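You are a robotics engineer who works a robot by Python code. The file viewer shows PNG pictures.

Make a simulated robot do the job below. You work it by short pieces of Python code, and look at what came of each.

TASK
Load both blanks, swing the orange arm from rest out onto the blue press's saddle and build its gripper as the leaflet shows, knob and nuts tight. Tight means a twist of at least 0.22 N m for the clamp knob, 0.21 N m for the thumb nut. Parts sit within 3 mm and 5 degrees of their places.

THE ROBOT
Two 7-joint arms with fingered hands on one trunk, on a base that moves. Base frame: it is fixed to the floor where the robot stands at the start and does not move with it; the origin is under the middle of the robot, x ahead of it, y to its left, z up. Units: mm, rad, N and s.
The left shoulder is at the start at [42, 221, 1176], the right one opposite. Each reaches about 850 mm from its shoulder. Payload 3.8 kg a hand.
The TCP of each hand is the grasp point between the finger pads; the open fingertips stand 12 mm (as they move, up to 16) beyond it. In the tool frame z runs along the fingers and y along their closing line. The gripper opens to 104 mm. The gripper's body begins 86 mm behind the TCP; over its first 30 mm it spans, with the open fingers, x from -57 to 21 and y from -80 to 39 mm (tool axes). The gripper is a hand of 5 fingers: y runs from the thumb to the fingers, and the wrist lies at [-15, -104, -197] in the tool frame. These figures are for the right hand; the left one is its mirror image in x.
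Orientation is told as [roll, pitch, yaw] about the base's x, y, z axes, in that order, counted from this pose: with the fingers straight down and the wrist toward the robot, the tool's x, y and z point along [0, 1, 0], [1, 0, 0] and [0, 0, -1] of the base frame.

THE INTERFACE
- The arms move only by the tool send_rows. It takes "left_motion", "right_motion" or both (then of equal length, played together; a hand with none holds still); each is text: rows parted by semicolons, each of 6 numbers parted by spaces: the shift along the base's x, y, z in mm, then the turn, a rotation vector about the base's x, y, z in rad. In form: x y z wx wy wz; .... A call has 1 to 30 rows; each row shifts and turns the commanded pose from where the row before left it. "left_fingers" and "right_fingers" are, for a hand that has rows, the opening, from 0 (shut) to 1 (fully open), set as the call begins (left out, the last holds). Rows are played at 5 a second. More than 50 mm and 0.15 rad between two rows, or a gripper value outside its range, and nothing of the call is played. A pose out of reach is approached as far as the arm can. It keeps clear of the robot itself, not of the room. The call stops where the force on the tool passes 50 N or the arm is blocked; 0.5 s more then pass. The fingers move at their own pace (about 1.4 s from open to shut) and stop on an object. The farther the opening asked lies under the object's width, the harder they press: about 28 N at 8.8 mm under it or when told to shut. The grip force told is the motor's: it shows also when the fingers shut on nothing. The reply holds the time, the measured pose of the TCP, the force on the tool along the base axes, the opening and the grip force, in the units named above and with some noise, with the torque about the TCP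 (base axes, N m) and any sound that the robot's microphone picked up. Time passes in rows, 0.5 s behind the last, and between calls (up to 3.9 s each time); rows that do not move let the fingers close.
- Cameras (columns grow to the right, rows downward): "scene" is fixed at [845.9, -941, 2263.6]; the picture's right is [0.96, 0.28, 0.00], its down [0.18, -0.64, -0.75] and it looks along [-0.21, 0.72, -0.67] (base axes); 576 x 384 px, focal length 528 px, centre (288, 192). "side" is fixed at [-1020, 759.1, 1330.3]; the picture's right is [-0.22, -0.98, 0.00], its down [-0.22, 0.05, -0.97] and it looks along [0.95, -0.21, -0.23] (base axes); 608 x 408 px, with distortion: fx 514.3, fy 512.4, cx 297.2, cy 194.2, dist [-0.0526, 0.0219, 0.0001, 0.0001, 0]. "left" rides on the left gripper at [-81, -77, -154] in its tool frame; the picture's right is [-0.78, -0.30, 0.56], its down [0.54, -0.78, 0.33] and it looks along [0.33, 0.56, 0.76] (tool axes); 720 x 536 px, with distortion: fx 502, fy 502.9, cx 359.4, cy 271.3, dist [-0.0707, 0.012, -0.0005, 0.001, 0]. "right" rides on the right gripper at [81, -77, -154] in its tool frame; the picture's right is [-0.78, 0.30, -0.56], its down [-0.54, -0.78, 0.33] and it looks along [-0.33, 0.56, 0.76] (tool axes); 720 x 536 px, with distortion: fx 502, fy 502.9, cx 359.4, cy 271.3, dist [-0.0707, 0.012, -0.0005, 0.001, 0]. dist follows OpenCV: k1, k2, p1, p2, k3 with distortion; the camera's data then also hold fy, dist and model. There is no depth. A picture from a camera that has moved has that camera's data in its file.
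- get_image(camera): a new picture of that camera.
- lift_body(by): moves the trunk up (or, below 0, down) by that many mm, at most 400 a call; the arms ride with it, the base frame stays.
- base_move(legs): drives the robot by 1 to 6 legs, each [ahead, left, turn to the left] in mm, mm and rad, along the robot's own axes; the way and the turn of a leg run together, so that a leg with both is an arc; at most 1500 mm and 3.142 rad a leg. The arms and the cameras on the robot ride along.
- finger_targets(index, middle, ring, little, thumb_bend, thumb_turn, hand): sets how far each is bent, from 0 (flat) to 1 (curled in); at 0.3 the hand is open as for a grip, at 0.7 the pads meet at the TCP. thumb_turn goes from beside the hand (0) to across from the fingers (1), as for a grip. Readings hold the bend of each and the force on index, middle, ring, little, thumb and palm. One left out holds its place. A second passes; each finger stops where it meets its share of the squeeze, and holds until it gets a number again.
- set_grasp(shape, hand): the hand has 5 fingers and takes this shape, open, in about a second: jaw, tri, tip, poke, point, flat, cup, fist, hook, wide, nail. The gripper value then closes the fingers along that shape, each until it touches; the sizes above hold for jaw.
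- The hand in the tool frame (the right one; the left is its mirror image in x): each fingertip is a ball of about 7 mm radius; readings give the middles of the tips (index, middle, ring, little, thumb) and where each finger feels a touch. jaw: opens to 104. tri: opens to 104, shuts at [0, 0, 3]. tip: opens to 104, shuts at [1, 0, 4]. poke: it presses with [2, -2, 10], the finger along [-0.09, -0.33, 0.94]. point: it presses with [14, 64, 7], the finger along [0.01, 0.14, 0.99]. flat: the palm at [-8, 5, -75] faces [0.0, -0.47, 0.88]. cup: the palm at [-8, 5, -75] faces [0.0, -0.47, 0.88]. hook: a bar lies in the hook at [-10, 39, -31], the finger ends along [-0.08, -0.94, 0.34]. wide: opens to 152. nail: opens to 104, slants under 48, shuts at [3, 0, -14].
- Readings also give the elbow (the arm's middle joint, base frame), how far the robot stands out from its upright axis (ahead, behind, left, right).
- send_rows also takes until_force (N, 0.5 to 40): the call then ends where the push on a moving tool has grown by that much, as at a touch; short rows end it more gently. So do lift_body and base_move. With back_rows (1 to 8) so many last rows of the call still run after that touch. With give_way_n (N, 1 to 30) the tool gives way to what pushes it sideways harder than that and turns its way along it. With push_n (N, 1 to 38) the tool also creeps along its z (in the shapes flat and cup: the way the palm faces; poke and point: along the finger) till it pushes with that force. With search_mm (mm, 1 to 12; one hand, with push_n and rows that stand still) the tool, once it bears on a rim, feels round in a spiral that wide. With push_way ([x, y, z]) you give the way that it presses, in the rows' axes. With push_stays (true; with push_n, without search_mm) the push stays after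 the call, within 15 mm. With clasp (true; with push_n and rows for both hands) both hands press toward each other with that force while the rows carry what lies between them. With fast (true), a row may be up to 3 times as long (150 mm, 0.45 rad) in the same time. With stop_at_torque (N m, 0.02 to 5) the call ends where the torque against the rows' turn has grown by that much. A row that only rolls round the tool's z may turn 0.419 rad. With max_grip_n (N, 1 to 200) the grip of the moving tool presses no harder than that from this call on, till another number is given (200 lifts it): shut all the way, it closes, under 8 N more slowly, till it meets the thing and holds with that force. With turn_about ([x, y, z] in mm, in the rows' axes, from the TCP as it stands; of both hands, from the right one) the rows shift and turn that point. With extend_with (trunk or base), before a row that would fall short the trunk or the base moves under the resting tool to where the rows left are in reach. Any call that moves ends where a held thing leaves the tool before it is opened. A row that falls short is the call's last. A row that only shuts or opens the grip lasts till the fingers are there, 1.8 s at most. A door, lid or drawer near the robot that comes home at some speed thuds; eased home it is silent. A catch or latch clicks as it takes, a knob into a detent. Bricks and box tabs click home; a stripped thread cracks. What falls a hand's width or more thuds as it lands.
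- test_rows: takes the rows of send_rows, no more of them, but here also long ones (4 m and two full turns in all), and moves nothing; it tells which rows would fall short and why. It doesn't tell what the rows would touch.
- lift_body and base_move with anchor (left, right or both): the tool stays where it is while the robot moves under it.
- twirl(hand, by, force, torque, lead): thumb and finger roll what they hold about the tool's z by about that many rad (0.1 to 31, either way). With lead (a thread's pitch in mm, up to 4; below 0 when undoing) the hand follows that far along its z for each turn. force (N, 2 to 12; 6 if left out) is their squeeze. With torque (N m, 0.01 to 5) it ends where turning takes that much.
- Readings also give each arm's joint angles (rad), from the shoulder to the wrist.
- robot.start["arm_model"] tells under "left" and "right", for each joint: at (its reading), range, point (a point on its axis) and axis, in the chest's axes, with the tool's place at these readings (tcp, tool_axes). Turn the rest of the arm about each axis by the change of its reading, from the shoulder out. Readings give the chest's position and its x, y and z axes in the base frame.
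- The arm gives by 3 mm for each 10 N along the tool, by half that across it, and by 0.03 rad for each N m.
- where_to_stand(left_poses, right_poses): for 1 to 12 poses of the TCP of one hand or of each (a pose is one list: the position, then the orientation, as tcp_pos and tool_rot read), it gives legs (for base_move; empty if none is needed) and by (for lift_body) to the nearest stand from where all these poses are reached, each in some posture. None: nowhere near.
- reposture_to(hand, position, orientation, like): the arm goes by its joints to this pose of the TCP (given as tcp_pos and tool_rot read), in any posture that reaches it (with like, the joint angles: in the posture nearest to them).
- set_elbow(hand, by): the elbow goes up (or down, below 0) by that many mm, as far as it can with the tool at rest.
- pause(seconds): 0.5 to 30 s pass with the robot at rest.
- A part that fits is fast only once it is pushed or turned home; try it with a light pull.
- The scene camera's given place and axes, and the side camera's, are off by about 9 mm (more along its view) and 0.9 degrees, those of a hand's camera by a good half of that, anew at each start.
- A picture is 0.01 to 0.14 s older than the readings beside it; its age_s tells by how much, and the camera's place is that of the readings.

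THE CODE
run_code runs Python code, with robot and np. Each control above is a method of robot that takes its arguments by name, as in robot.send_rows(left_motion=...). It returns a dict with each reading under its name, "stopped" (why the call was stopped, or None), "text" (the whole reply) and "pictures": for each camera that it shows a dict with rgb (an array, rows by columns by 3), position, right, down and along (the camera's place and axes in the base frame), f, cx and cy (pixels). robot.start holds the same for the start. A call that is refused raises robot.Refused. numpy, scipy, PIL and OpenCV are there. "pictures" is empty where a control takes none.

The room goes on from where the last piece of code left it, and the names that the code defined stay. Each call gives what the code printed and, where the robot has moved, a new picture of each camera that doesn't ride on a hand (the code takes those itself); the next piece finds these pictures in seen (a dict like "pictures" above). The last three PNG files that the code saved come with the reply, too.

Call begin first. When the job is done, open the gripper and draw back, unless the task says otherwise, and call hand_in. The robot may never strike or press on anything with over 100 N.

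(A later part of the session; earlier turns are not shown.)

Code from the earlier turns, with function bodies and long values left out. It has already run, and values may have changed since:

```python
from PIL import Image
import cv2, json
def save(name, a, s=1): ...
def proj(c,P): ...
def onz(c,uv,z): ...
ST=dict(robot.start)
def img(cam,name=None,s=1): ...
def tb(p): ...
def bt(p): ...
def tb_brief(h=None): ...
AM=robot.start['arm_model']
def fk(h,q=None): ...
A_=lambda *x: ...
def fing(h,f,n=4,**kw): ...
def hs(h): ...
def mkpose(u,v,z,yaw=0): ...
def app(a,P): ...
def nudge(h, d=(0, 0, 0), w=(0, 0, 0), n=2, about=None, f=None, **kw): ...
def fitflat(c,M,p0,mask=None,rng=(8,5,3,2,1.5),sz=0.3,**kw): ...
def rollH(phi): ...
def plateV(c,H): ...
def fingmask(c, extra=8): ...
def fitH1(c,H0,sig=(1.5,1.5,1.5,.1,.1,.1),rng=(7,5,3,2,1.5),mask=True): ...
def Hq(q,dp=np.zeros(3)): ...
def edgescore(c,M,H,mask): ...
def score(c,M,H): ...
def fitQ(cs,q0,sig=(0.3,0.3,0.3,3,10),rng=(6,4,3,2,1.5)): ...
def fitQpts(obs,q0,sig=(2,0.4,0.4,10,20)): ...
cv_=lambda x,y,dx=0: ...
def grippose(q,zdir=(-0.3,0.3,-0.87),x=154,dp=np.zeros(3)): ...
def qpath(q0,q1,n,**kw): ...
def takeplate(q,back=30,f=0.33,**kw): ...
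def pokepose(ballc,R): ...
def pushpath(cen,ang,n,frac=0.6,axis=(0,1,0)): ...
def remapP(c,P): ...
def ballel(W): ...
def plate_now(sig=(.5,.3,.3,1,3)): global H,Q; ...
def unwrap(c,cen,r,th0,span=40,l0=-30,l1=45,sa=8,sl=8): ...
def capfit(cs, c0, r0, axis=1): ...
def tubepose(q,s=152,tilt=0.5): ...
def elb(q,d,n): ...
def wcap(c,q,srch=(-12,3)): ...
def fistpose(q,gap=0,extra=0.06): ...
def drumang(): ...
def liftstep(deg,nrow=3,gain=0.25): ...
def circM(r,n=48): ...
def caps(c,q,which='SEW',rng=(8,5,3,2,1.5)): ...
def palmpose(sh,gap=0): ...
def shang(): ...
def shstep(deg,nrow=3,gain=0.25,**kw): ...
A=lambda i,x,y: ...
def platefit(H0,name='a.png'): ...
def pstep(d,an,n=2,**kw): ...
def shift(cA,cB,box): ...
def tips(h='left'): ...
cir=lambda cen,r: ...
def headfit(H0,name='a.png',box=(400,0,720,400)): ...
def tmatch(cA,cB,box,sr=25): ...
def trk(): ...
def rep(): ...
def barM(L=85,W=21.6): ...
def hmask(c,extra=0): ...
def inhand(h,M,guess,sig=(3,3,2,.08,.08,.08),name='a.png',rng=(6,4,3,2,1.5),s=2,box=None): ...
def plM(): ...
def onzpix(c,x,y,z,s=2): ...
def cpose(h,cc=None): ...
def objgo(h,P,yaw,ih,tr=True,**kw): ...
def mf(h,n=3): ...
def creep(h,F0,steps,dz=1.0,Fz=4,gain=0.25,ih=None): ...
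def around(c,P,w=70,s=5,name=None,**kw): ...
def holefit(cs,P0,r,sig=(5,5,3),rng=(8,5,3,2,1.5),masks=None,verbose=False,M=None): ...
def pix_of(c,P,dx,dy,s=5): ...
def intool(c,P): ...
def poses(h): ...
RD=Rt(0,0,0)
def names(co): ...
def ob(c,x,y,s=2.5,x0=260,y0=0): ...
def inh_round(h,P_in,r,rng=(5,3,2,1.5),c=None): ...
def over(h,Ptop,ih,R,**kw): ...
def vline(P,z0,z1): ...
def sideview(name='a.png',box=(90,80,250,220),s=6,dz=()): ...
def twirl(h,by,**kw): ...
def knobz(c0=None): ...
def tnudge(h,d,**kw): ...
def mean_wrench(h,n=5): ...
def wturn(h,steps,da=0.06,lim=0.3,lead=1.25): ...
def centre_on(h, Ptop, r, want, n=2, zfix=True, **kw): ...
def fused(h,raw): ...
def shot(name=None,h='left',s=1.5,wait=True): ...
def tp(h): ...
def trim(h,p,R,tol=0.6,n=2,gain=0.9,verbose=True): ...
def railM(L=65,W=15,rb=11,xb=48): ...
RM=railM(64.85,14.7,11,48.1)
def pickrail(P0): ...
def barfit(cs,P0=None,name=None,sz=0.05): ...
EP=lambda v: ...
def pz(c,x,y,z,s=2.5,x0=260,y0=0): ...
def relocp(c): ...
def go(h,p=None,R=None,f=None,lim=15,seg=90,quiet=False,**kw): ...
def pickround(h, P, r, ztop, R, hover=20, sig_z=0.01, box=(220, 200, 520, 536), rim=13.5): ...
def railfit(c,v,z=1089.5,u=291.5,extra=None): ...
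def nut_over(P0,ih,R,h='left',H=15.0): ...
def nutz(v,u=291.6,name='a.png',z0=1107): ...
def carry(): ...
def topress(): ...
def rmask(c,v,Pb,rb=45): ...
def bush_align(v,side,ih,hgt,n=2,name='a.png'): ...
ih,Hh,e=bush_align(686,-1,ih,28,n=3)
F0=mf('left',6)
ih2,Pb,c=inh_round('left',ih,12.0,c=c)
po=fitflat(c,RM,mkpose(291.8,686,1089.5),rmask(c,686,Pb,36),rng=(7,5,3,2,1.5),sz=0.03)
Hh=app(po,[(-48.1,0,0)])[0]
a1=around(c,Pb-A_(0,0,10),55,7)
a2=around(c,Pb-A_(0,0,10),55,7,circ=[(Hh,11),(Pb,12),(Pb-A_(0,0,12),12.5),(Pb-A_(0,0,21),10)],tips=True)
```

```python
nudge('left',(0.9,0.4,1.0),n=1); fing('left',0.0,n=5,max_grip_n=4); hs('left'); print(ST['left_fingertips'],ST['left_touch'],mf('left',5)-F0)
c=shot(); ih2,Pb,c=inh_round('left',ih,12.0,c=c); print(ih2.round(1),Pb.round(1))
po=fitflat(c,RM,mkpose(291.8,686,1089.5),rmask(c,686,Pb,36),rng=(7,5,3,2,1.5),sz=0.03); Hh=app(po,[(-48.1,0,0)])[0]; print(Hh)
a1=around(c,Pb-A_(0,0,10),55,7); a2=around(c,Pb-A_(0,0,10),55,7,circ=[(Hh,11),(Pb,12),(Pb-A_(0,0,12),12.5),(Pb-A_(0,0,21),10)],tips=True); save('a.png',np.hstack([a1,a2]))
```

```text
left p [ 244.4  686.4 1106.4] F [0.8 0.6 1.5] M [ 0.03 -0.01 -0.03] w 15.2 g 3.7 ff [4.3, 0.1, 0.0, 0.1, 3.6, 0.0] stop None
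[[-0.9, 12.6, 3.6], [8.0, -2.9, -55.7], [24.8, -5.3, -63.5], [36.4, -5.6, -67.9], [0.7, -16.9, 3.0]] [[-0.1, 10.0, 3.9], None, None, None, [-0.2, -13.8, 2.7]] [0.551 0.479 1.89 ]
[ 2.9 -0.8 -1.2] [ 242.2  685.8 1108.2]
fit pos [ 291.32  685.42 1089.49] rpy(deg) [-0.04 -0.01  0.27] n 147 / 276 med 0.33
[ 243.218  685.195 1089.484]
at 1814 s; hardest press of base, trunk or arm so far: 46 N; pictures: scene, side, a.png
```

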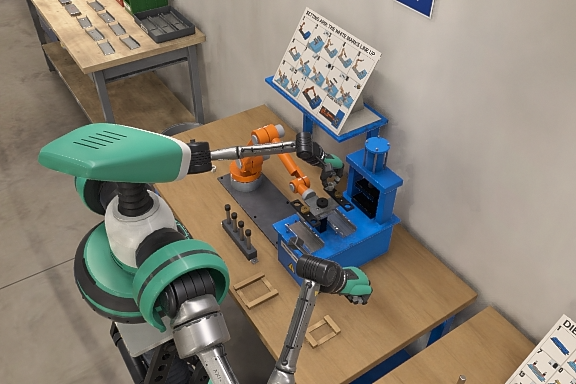

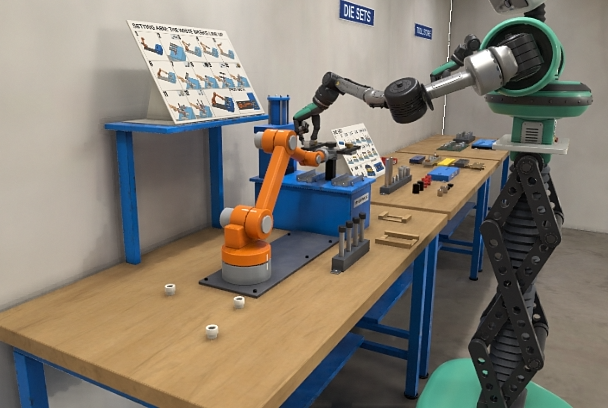

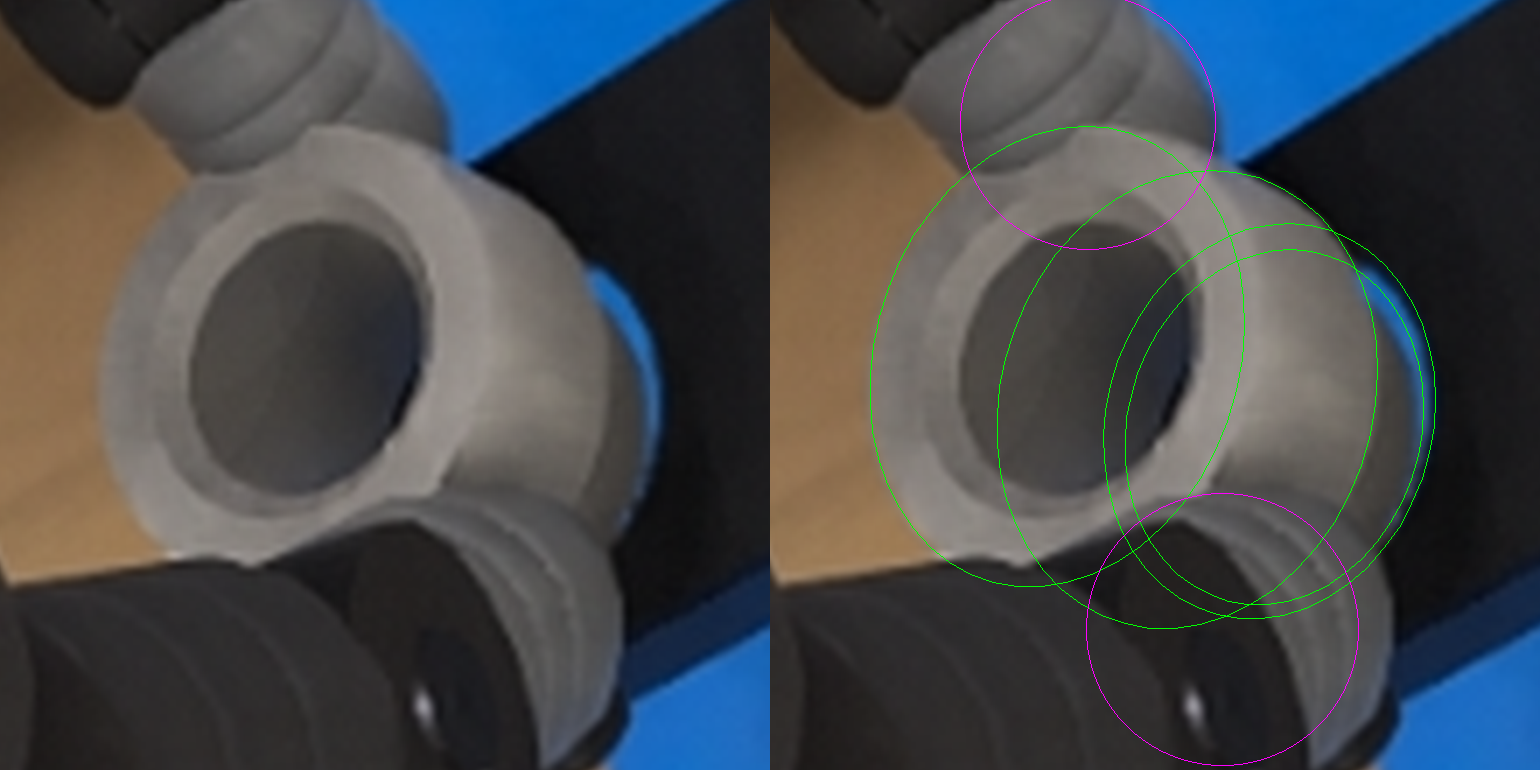

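```python
for i in range(2):
    nudge('left',(0.4,0.4,0),n=1); F_=mf('left',5)-F0; print(F_.round(2),tp('left')[1].round(1),ST['left_width'],ST['left_touch'])
c=shot(); ih2,Pb,c=inh_round('left',ih,12.0,c=c); print(ih2.round(1),Pb.round(1))
po=fitflat(c,RM,mkpose(291.8,686,1089.5),rmask(c,686,Pb,36),rng=(7,5,3,2,1.5),sz=0.03); Hh=app(po,[(-48.1,0,0)])[0]; print(Hh)
a1=around(c,Pb-A_(0,0,10),55,7); a2=around(c,Pb-A_(0,0,10),55,7,circ=[(Hh,11),(Pb,12),(Pb-A_(0,0,12),12.5),(Pb-A_(0,0,21),10)],tips=True); save('a.png',np.hstack([a1,a2]))
```

```text
[0.33 0.54 1.8 ] [ 245.1  686.6 1107. ] 14.8 [[-0.1, 11.6, 3.4], None, None, None, [-0.2, -13.8, 3.2]]
[-0.28 -0.09  0.08] [ 245.4  687.2 1106.6] 15.4 [[-0.8, 9.9, 3.2], None, None, None, [-0.2, -14.5, 1.4]]
[ 1.8 -0.3 -1.2] [ 243.6  686.9 1107.8]
fit pos [ 291.12  685.54 1089.49] rpy(deg) [-0.02 -0.01 -0.05] n 138 / 276 med 0.21
[ 243.023  685.58  1089.484]
at 1818 s; hardest press of base, trunk or arm so far: 46 N; pictures: scene, side, a.png
```

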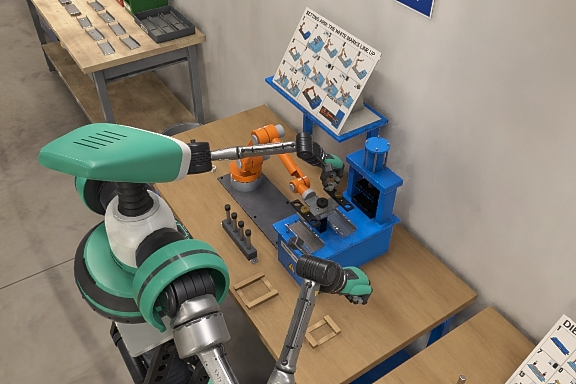

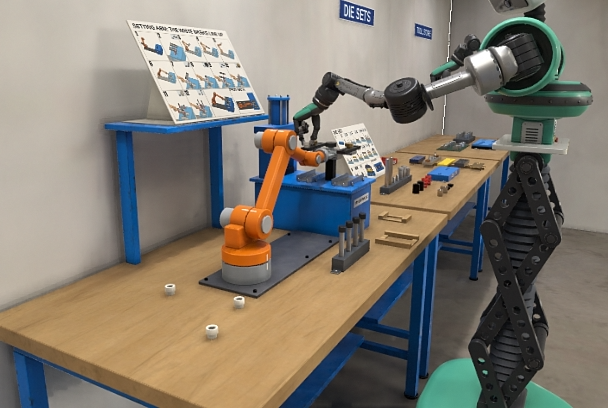

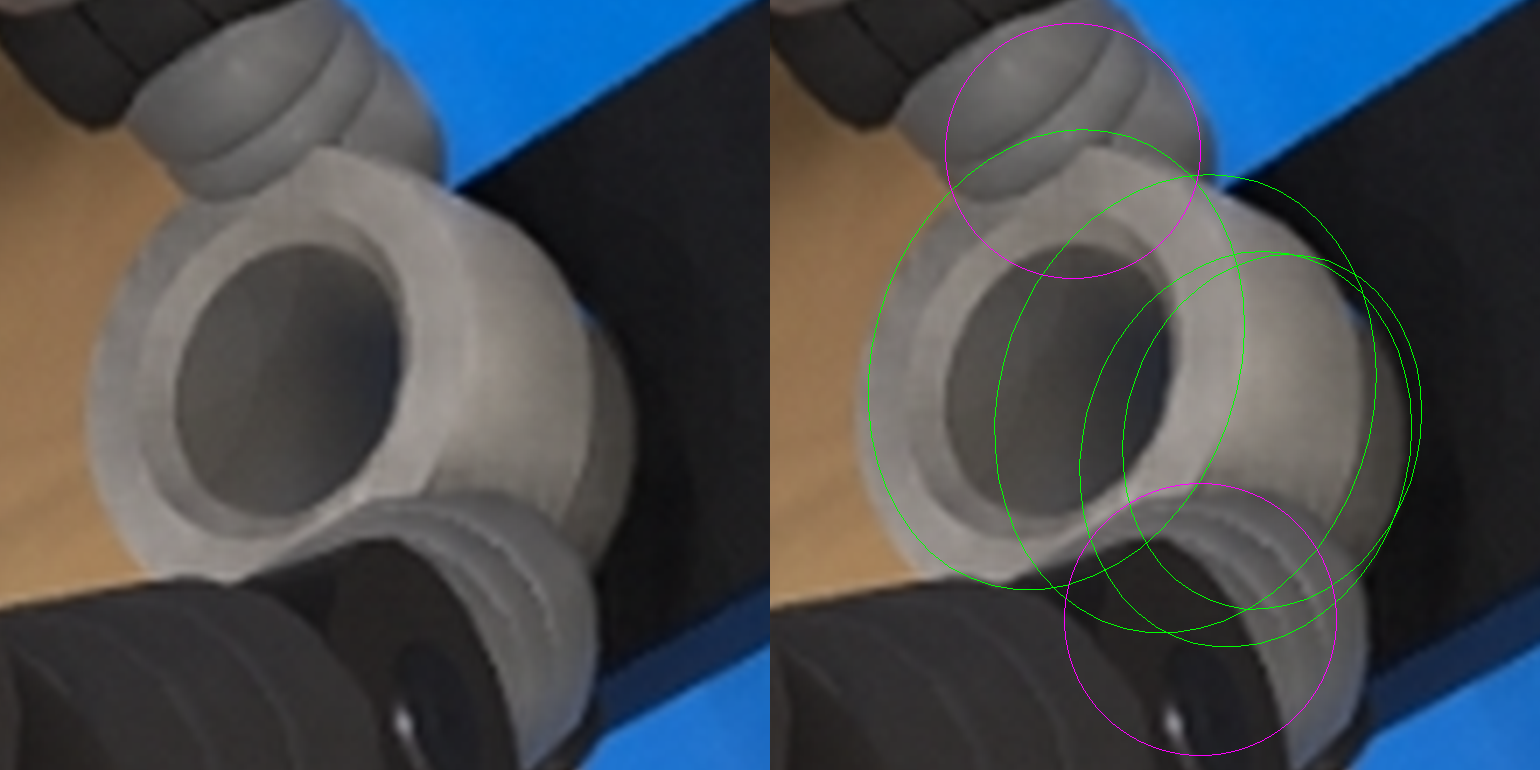

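```python
F_=creep('left',F0,10,dz=1.1,Fz=2.0,ih=(np.eye(3),ih))
c=shot(); ih2,Pb,c=inh_round('left',ih,12.0,c=c); print(ih2.round(1),Pb.round(1),ST['left_width'],ST['left_touch'])
po=fitflat(c,RM,mkpose(291.8,686,1089.5),rmask(c,686,Pb,36),rng=(7,5,3,2,1.5),sz=0.03); Hh=app(po,[(-48.1,0,0)])[0]; print(Hh)
a1=around(c,Pb-A_(0,0,10),55,7); a2=around(c,Pb-A_(0,0,10),55,7,circ=[(Hh,12.5),(Hh+A_(0,0,12),12)]); save('a.png',np.hstack([a1,a2]))
```

```text
[ 245.5  686.  1105.8] F [-0.2  0.4  0.1] M [ 0.03 -0.01  0.01] [4.1, 0.0, 0.0, 0.1, 3.5, 0.0] None
[ 245.5  685.9 1105.4] F [-0.3 -0.3  0.4] M [-0.01 -0.01  0.02] [3.5, 0.0, 0.0, 0.0, 3.4, 0.0] None
[ 245.   686.5 1104.2] F [-0.6 -0.  -0.2] M [ 0.03 -0.02  0.  ] [3.6, 0.0, 0.1, 0.0, 3.6, 0.0] None
[ 246.5  685.6 1103.9] F [1.  0.3 0.8] M [-0.03  0.    0.01] [2.6, 0.0, 0.0, 0.1, 3.2, 0.0] None
[ 247.5  685.6 1101.8] F [ 3.5 -0.1  1.6] M [0.02 0.01 0.02] [2.7, 0.0, 0.0, 0.1, 2.4, 0.0] None
[ 248.   686.4 1101.8] F [3.5 0.1 1.2] M [-0.02  0.1   0.02] [0.8, 0.1, 0.1, 0.0, 1.4, 0.1] None
[ 247.6  686.3 1100.6] F [ 3.6 -0.2  2.7] M [-0.03  0.07  0.02] [0.1, 0.0, 0.1, 0.1, 0.8, 0.1] None
[ 0.5 -2.3 -1.2] [ 247.8  685.3 1100. ] 1.8 [[2.2, 1.4, 8.0], None, None, None, [1.7, -7.2, 6.3]]
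fit pos [ 291.45  686.48 1089.5 ] rpy(deg) [-0.   -0.    1.69] n 51 / 276 med 0.49
[ 243.37   685.059 1089.5  ]
at 1827 s; hardest press of base, trunk or arm so far: 46 N; pictures: scene, side, a.png
```

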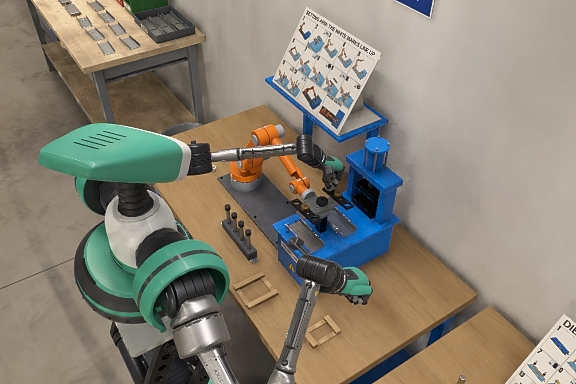

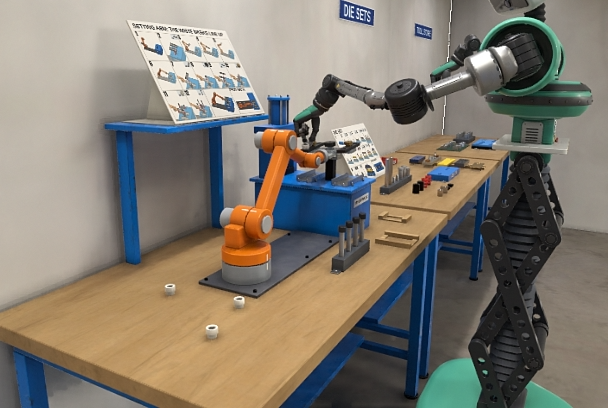

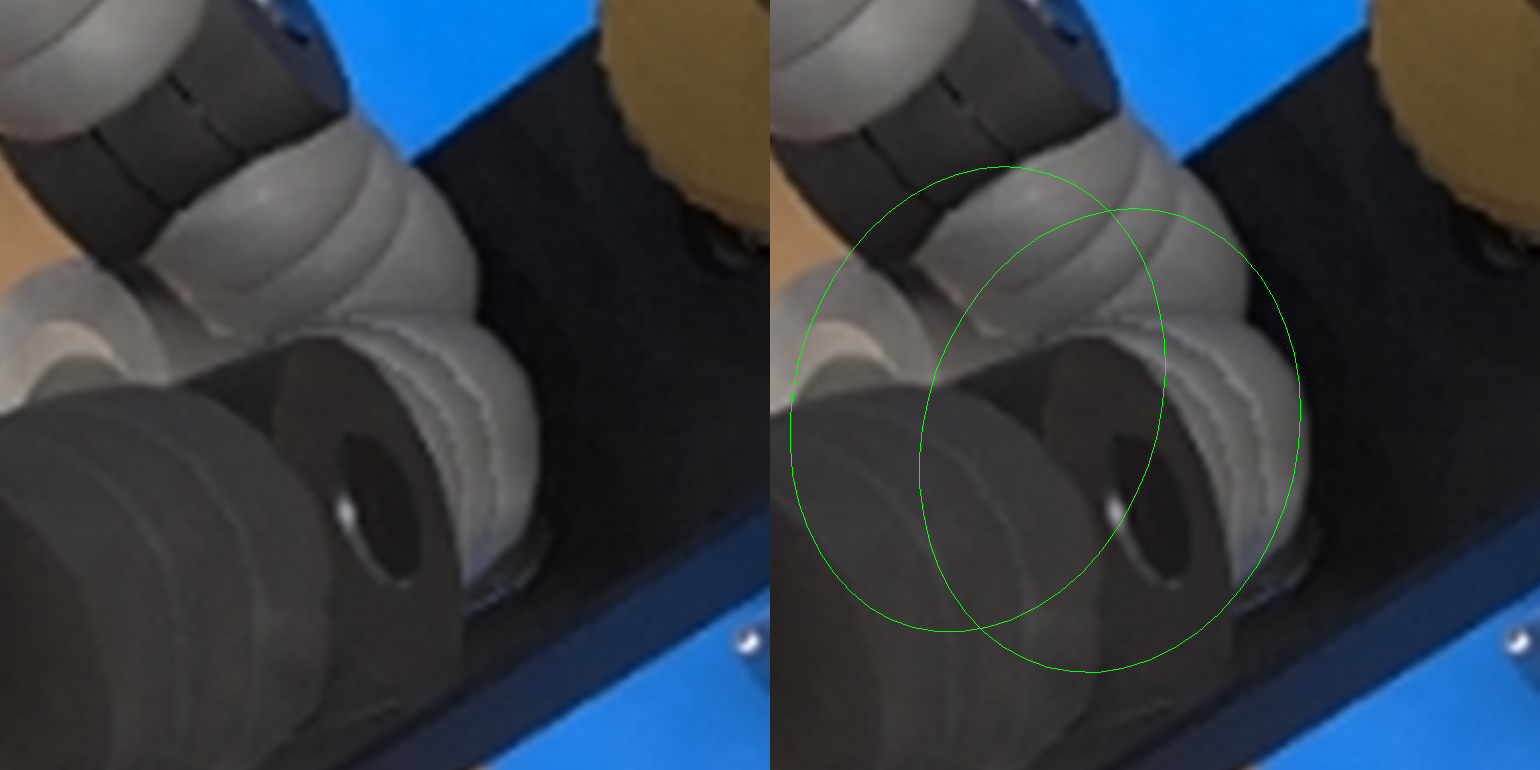

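```python
hs('left'); print(ST['left_fingertips'],ST['left_touch'])
a1=around(c,A_(240,686,1100),120,4,circ=[(A_(243.3,685.6,1089.5),11)])
s_=img('side') if False else seen['side']['rgb']
a2=np.array(Image.fromarray(s_).crop((280,110,340,170)).resize((960,960),Image.BICUBIC))
save('a.png',np.hstack([a1,a2])); tb_brief('right'); print(tb(fk('left')[0]).round())
```

```text
left p [ 248.1  687.6 1099.2] F [3.5 0.  1.6] M [ 0.02 -0.01 -0.03] w 1.8 g 3.9 ff [2.7, 0.0, 0.1, 0.0, 2.1, 0.0] stop None
[[-1.6, 2.2, 2.8], [8.7, -3.2, -55.2], [24.8, -5.3, -63.5], [36.4, -5.6, -67.9], [-1.7, -8.8, 1.5]] [[2.2, 1.4, 8.0], None, None, None, [1.7, -7.2, 6.3]]
right p [ 715.907  367.902 1249.6  ] F [-0.085 -0.207  0.   ] M [ 0.007 -0.008  0.03 ] w 0.0 g 0.1 elb [ 851.546   32.918 1247.4  ] q [-0.241, 1.049, 0.721, 2.438, 1.187, -1.669, 0.463] stop None
[[ 216.   43. 1377.]
 [ 147.   43. 1377.]
 [ 116.  116. 1339.]
 [  67.  301. 1262.]
 [ 107.  402. 1262.]
 [ 233.  583. 1296.]
 [ 233.  616. 1252.]
 [ 249.  687. 1099.]]
at 1827 s; hardest press of base, trunk or arm so far: 46 N; pictures: a.png
```

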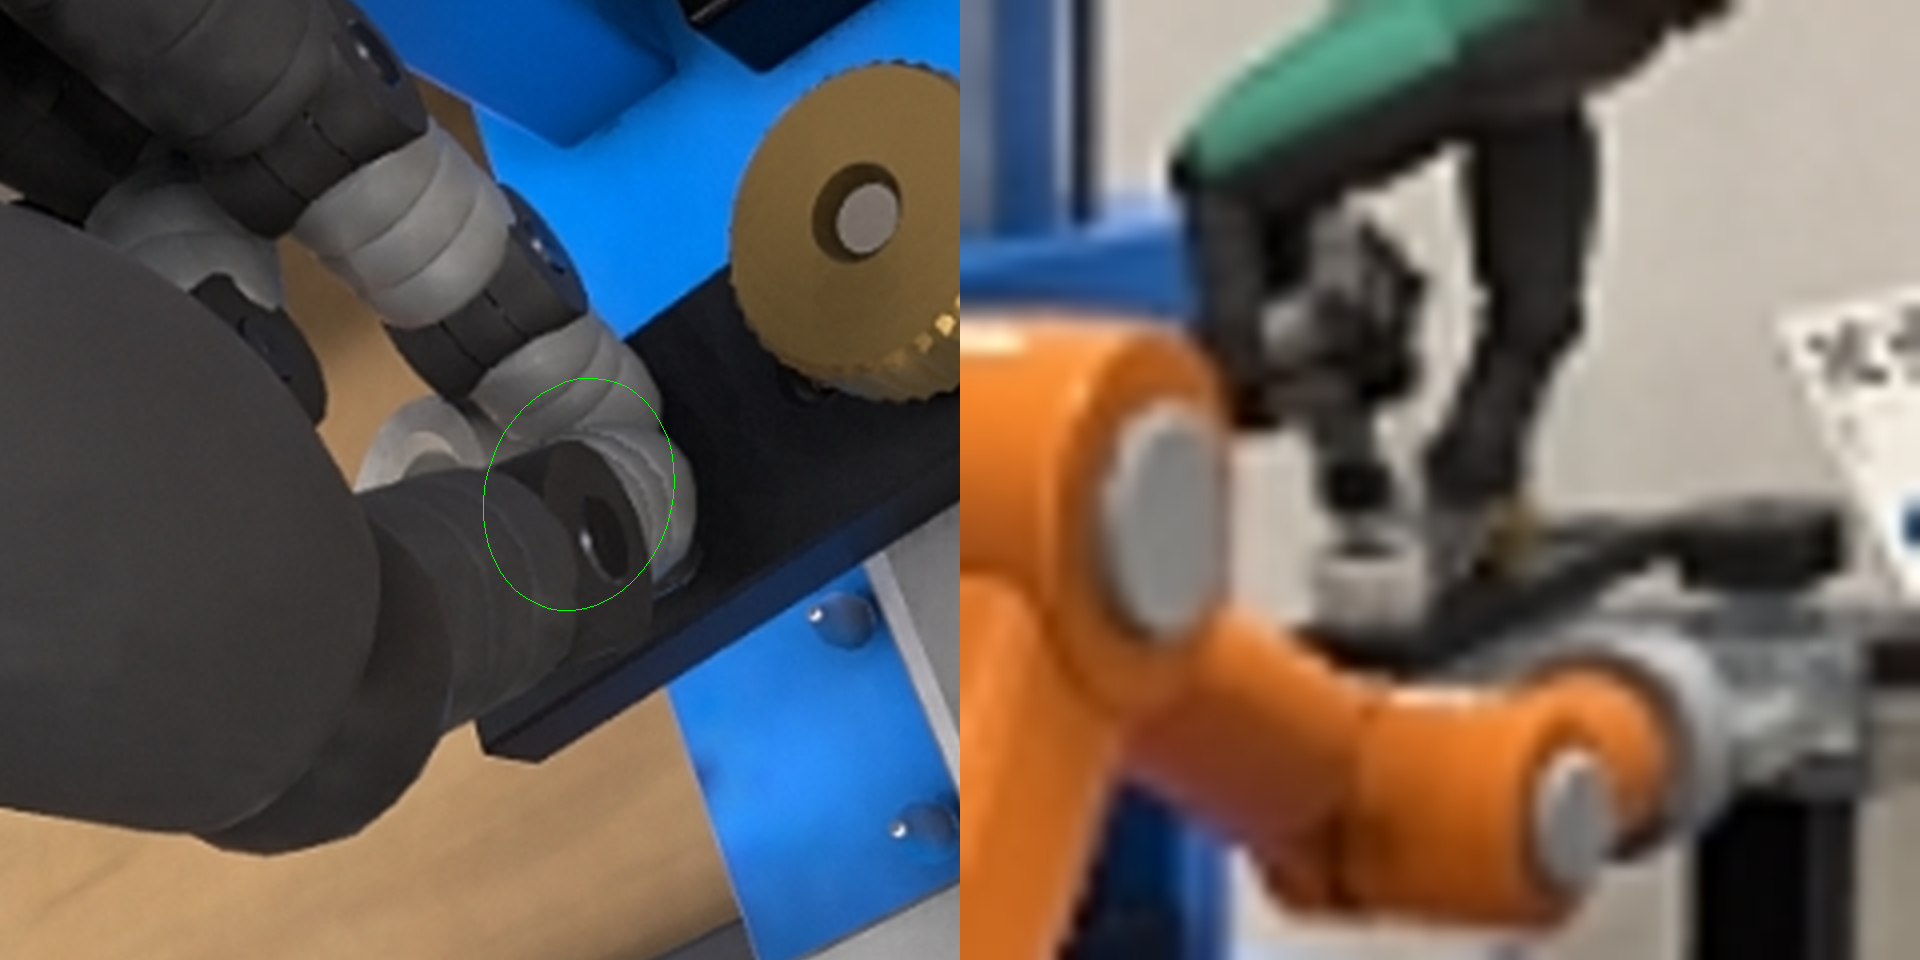

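```python
ims=[]
for i in range(4):
    nudge('left',(1.2,0,0.3),n=2); F_=mf('left',3)-F0; c=shot(wait=False); print(F_.round(2),tb(c['tcp']).round(1),ST['left_width'],ST['left_finger forces'],ST['left_touch'])
    ims.append(around(c,A_(240,686,1100),80,4,circ=[(A_(243.3,685.6,1101.5),12)]))
save('a.png',np.vstack([np.hstack(ims[:2]),np.hstack(ims[2:])]))
```

```text
[3.58 1.41 3.6 ] [ 249.6  688.7 1101.4] 0.0 [0.0, 0.0, 0.1, 0.1, 0.0, 0.1] [[2.2, 1.4, 8.0], None, None, None, [1.7, -7.2, 6.3]]
[ 0.01 -0.31  1.46] [ 251.   687.9 1101. ] 0.0 [0.0, 0.1, 0.0, 0.0, 0.1, 0.0] [[2.2, 1.4, 8.0], None, None, None, [1.7, -7.2, 6.3]]
[ 0.07 -0.03  1.11] [ 253.7  688.3 1102.1] 0.0 [0.0, 0.0, 0.1, 0.1, 0.0, 0.0] [[2.2, 1.4, 8.0], None, None, None, [1.7, -7.2, 6.3]]
[-0.03  0.51  1.6 ] [ 253.3  687.7 1102. ] 0.0 [0.0, 0.0, 0.0, 0.0, 0.0, 0.1] [[2.2, 1.4, 8.0], None, None, None, [1.7, -7.2, 6.3]]
at 1835 s; hardest press of base, trunk or arm so far: 46 N; pictures: scene, side, a.png
```

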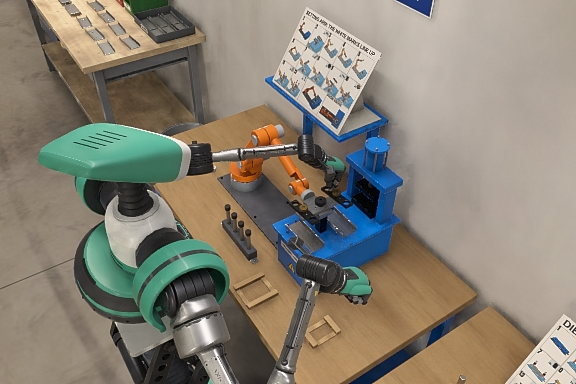

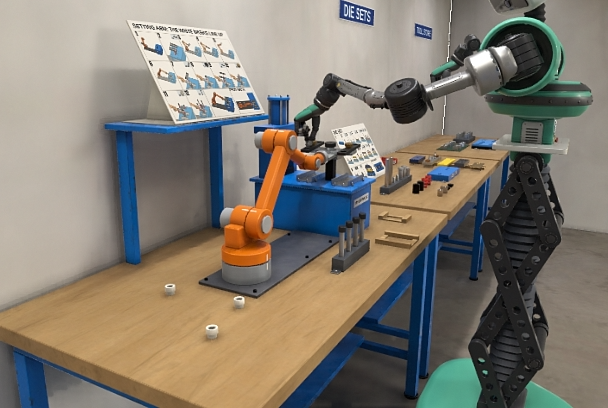

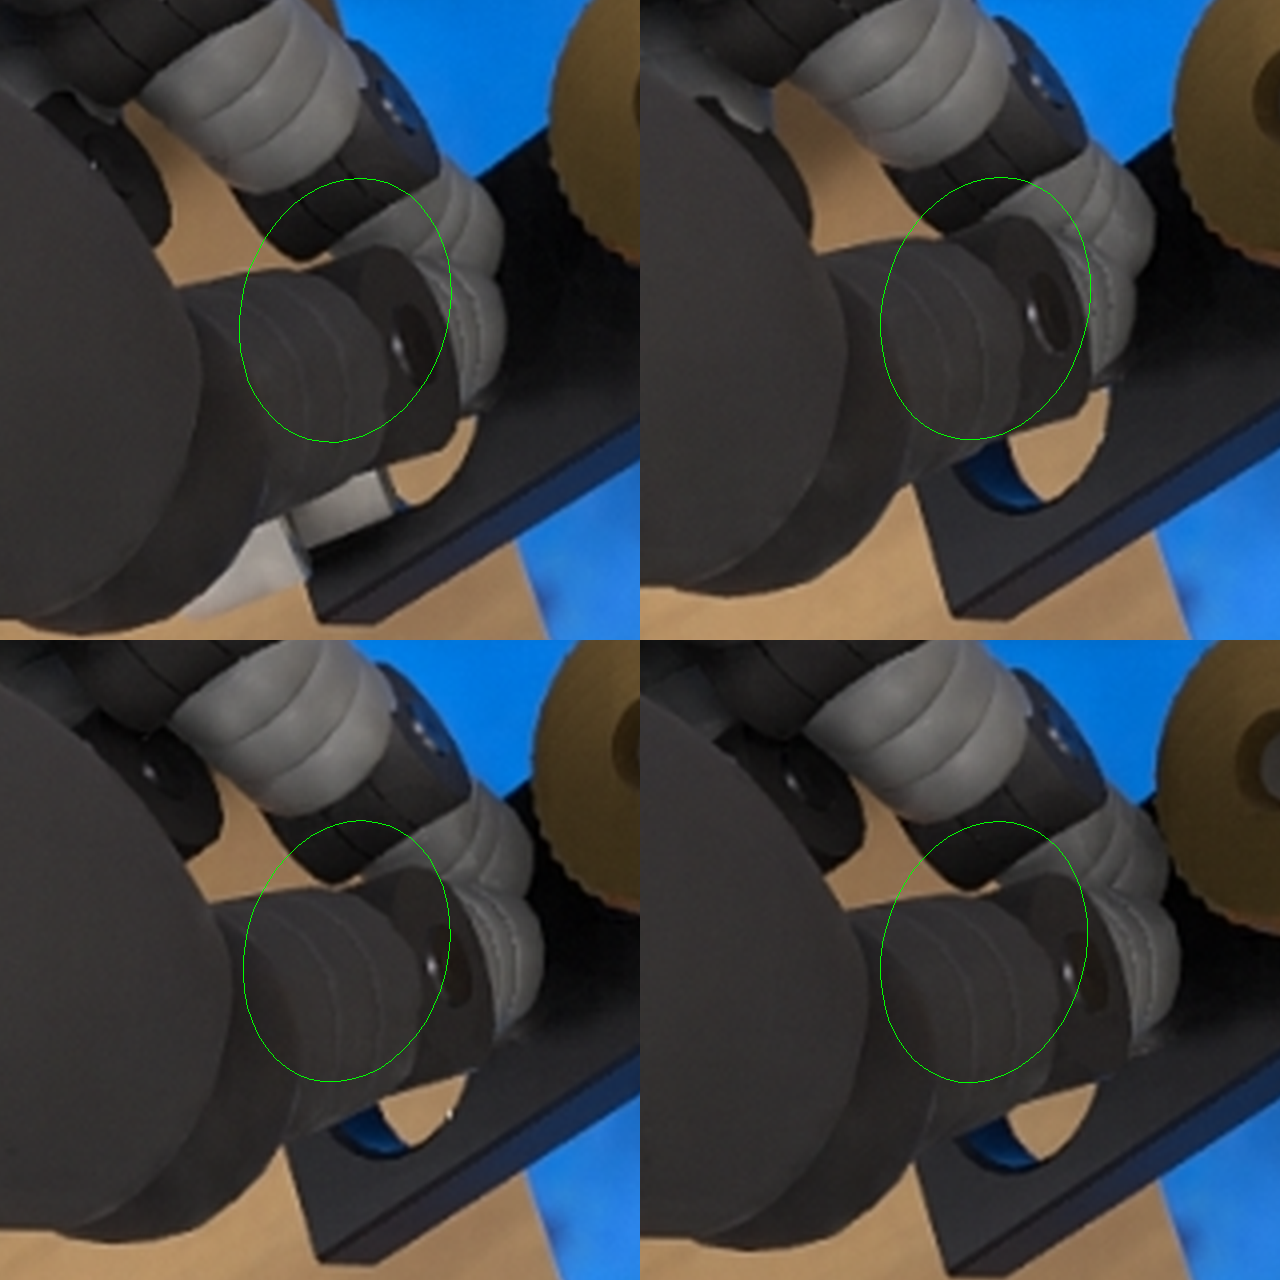

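```python
nudge('left',(0,0,50),n=5); hs('left')
go('left',(170,640,1240),RD,step=20)
c=shot(); save('a.png',c['rgb'],1.5)
cs=img('scene'); cd=img('side')
save('b.png',cs['rgb'],2.5); save('c.png',cd['rgb'],2.5)
```

```text
left p [ 253.3  689.7 1153.7] F [0.  0.6 0.7] M [ 0.02 -0.02 -0.01] w 0.0 g 3.7 ff [0.0, 0.0, 0.0, 0.0, 0.0, 0.1] stop None
left at [ 172.9  640.3 1239. ] err 3.1 0.003 clear (203, 'wrist-box3') elb [  -5.  283. 1302.] q [1.178, 0.621, -0.82, 1.497, 0.792, -1.499, 0.585]
at 1843 s; hardest press of base, trunk or arm so far: 46 N; pictures: scene, side, a.png, b.png, c.png
```

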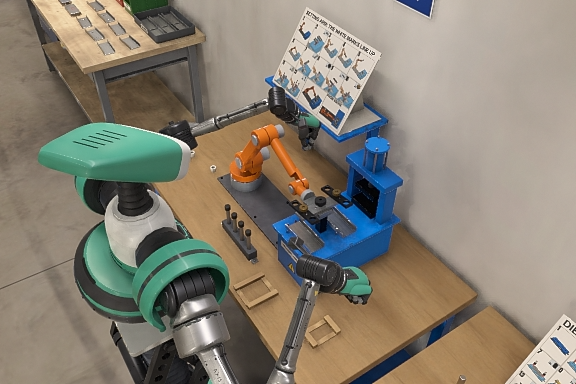

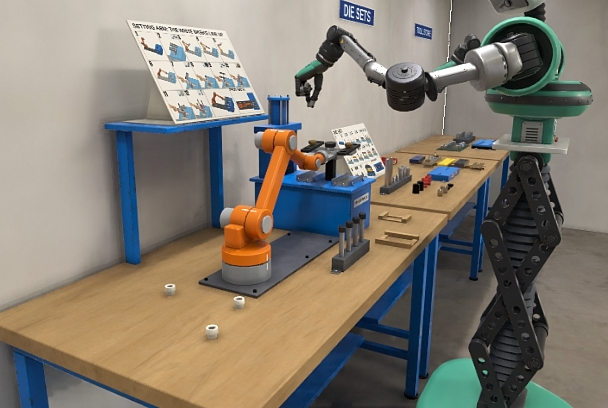

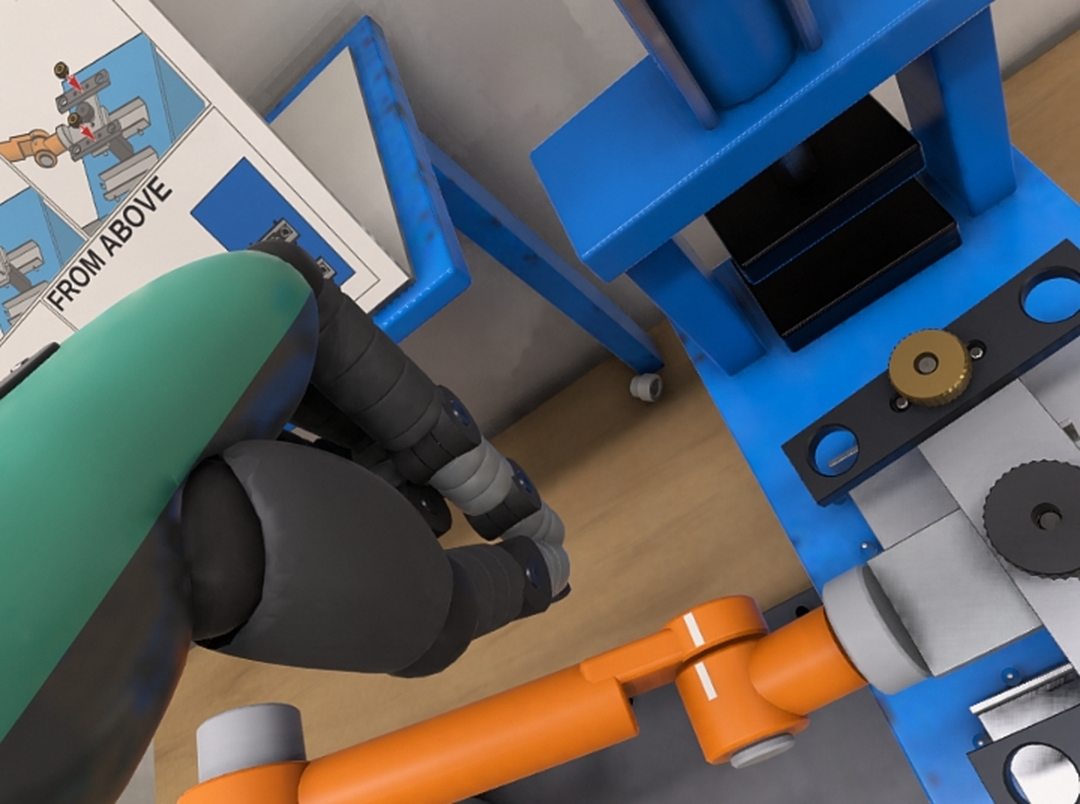

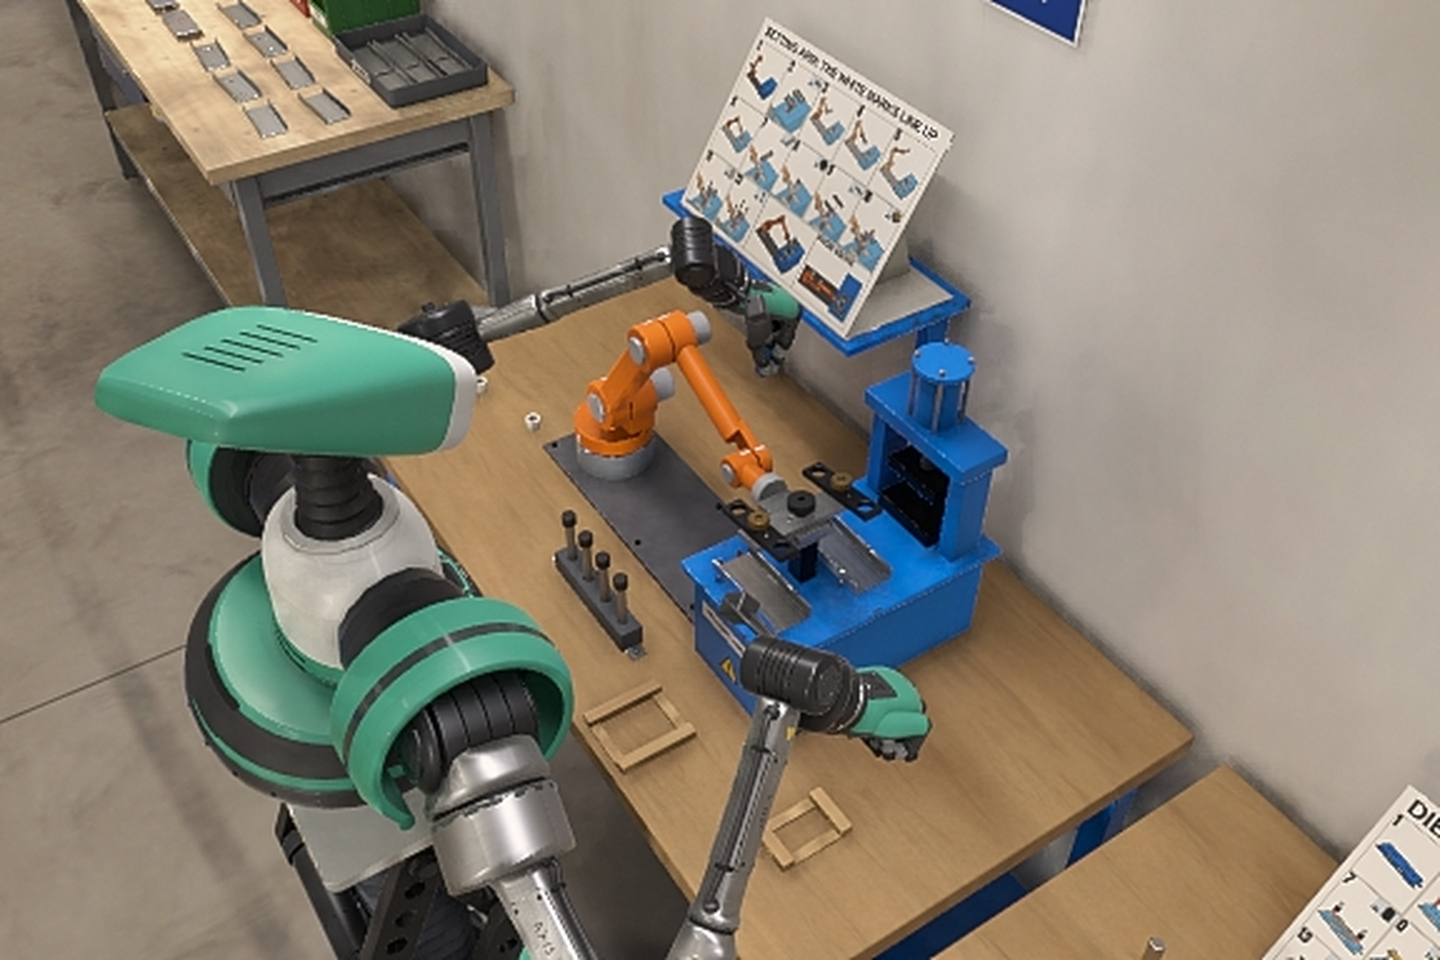

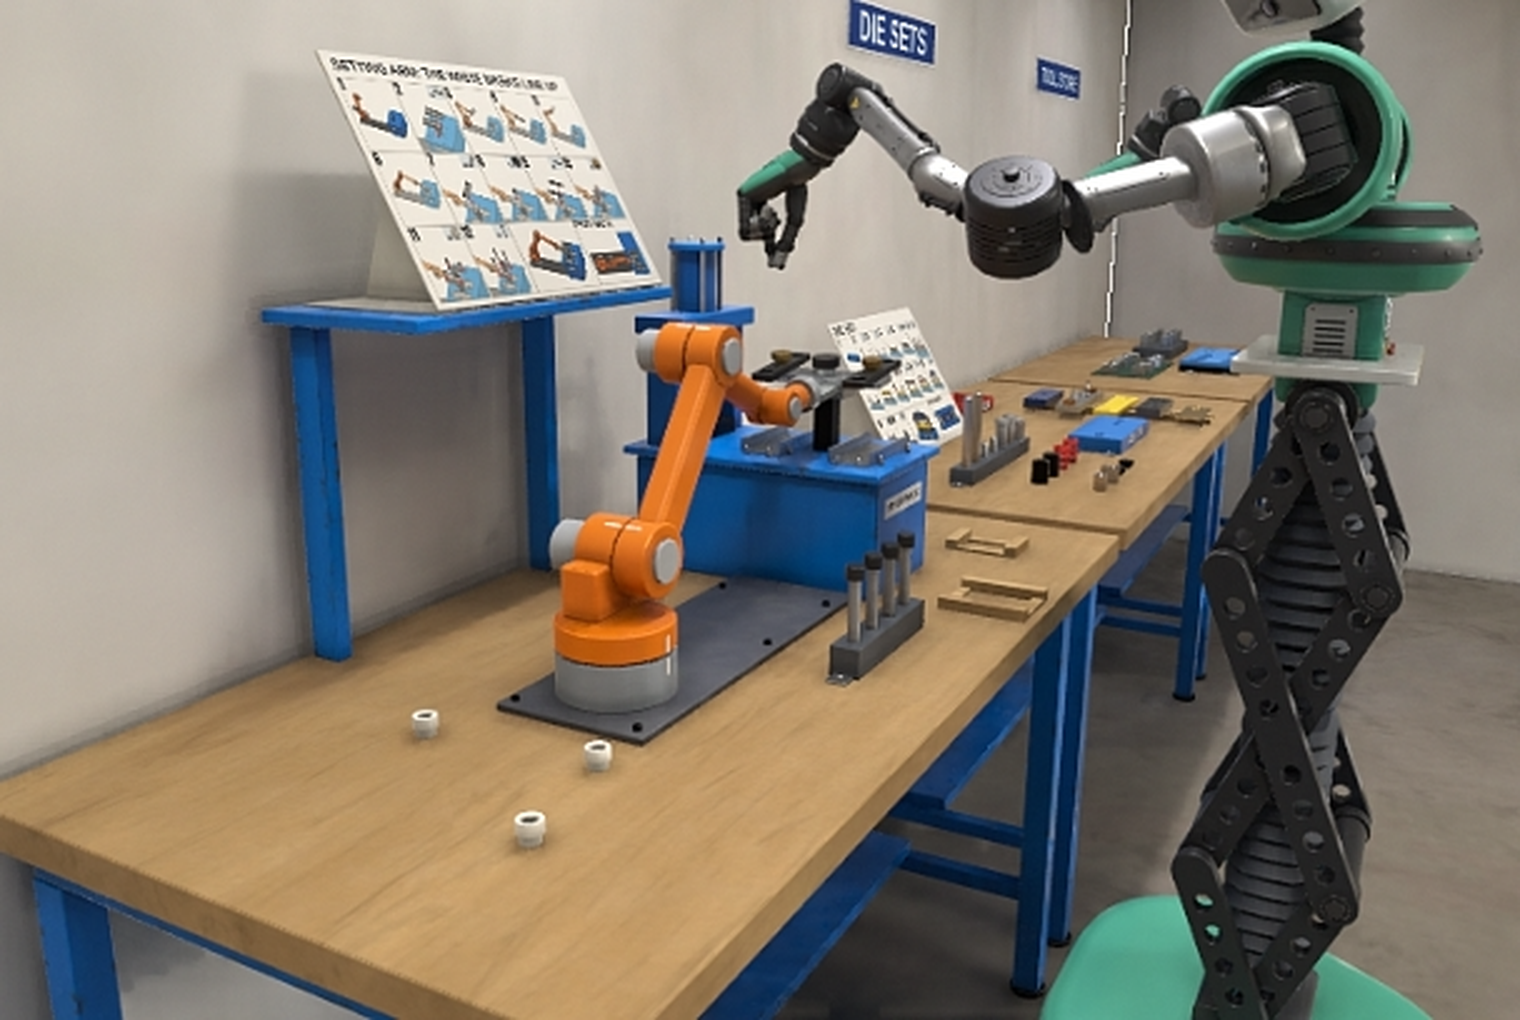

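```python
c1=c; print(tb(onz(c1,(645/1.5,387/1.5),812.5)).round(1))
c2=shot(); 
Pb=tb(onz(c1,(645/1.5,387/1.5),812.5))
go('left',(40,620,1270),RD,step=20); c3=shot(); save('b.png',c3['rgb'],1.5)
save('a.png',np.hstack([around(x,Pb,50,5) for x in (c1,c2,c3)]))
print(ST['chest'] if 'chest' in ST else [ (k,ST[k]) for k in ST if 'chest' in k or 'trunk' in k or 'stands' in k])
print(AM['left'] if 'left' in AM else AM)
```

```text
[106.6 935.5 812.5]
left at [  39.7  620.9 1271.2] err 1.5 0.002 clear (205, 'wrist-orange2') elb [ -65.  240. 1314.] q [1.141, 0.862, -0.663, 1.496, 0.963, -1.491, 0.351]
[('trunk travel left (down, up)', [-447.0, 9.0]), ('stands out', [629.0, 361.0, 507.0, 560.0]), ('chest position', [278.6, -237.8, 1377.5]), ('chest axes', [[0.6585, 0.7526, -0.0005], [-0.7526, 0.6585, -0.0001], [0.0002, 0.0004, 1.0]]), ('hardest press of base, trunk or arm so far', '46 N')]
{'at': [0.49864, 0.74211, -0.35797, 2.50996, 0.5805, -1.87605, 0.8217], 'range': [[-1.15192, 2.96706], [-0.40143, 2.56563], [-2.56563, 2.56563], [0.03491, 2.51327], [-2.86234, 2.86234], [-2.00713, 2.00713], [-3.00197, 3.00197]], 'point': [[39.8, 152.1, 0.2], [39.8, 221.1, 0.2], [70.6, 280.3, -56.5], [170.4, 410.8, -181.7], [227.0, 343.2, -117.5], [286.8, 187.6, 30.6], [324.5, 187.6, -9.5]], 'axis': [[0.0, -1.0, 0.0], [0.8781, 0.0, 0.4784], [-0.3526, -0.6758, 0.6473], [-0.0049, -0.6904, -0.7234], [-0.2679, 0.6979, -0.6642], [-0.5325, -0.6818, -0.5016], [-0.6852, -0.0006, 0.7283]], 'slides': [False, False, False, False, False, False, False], 'tcp': [412.1, 172.6, -154.1], 'tool_axes': [[-0.0012, 1.0, -0.0003], [0.994, 0.0012, 0.109], [0.109, -0.0001, -0.994]]}
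at 1847 s; hardest press of base, trunk or arm so far: 46 N; pictures: scene, side, b.png, a.png
```

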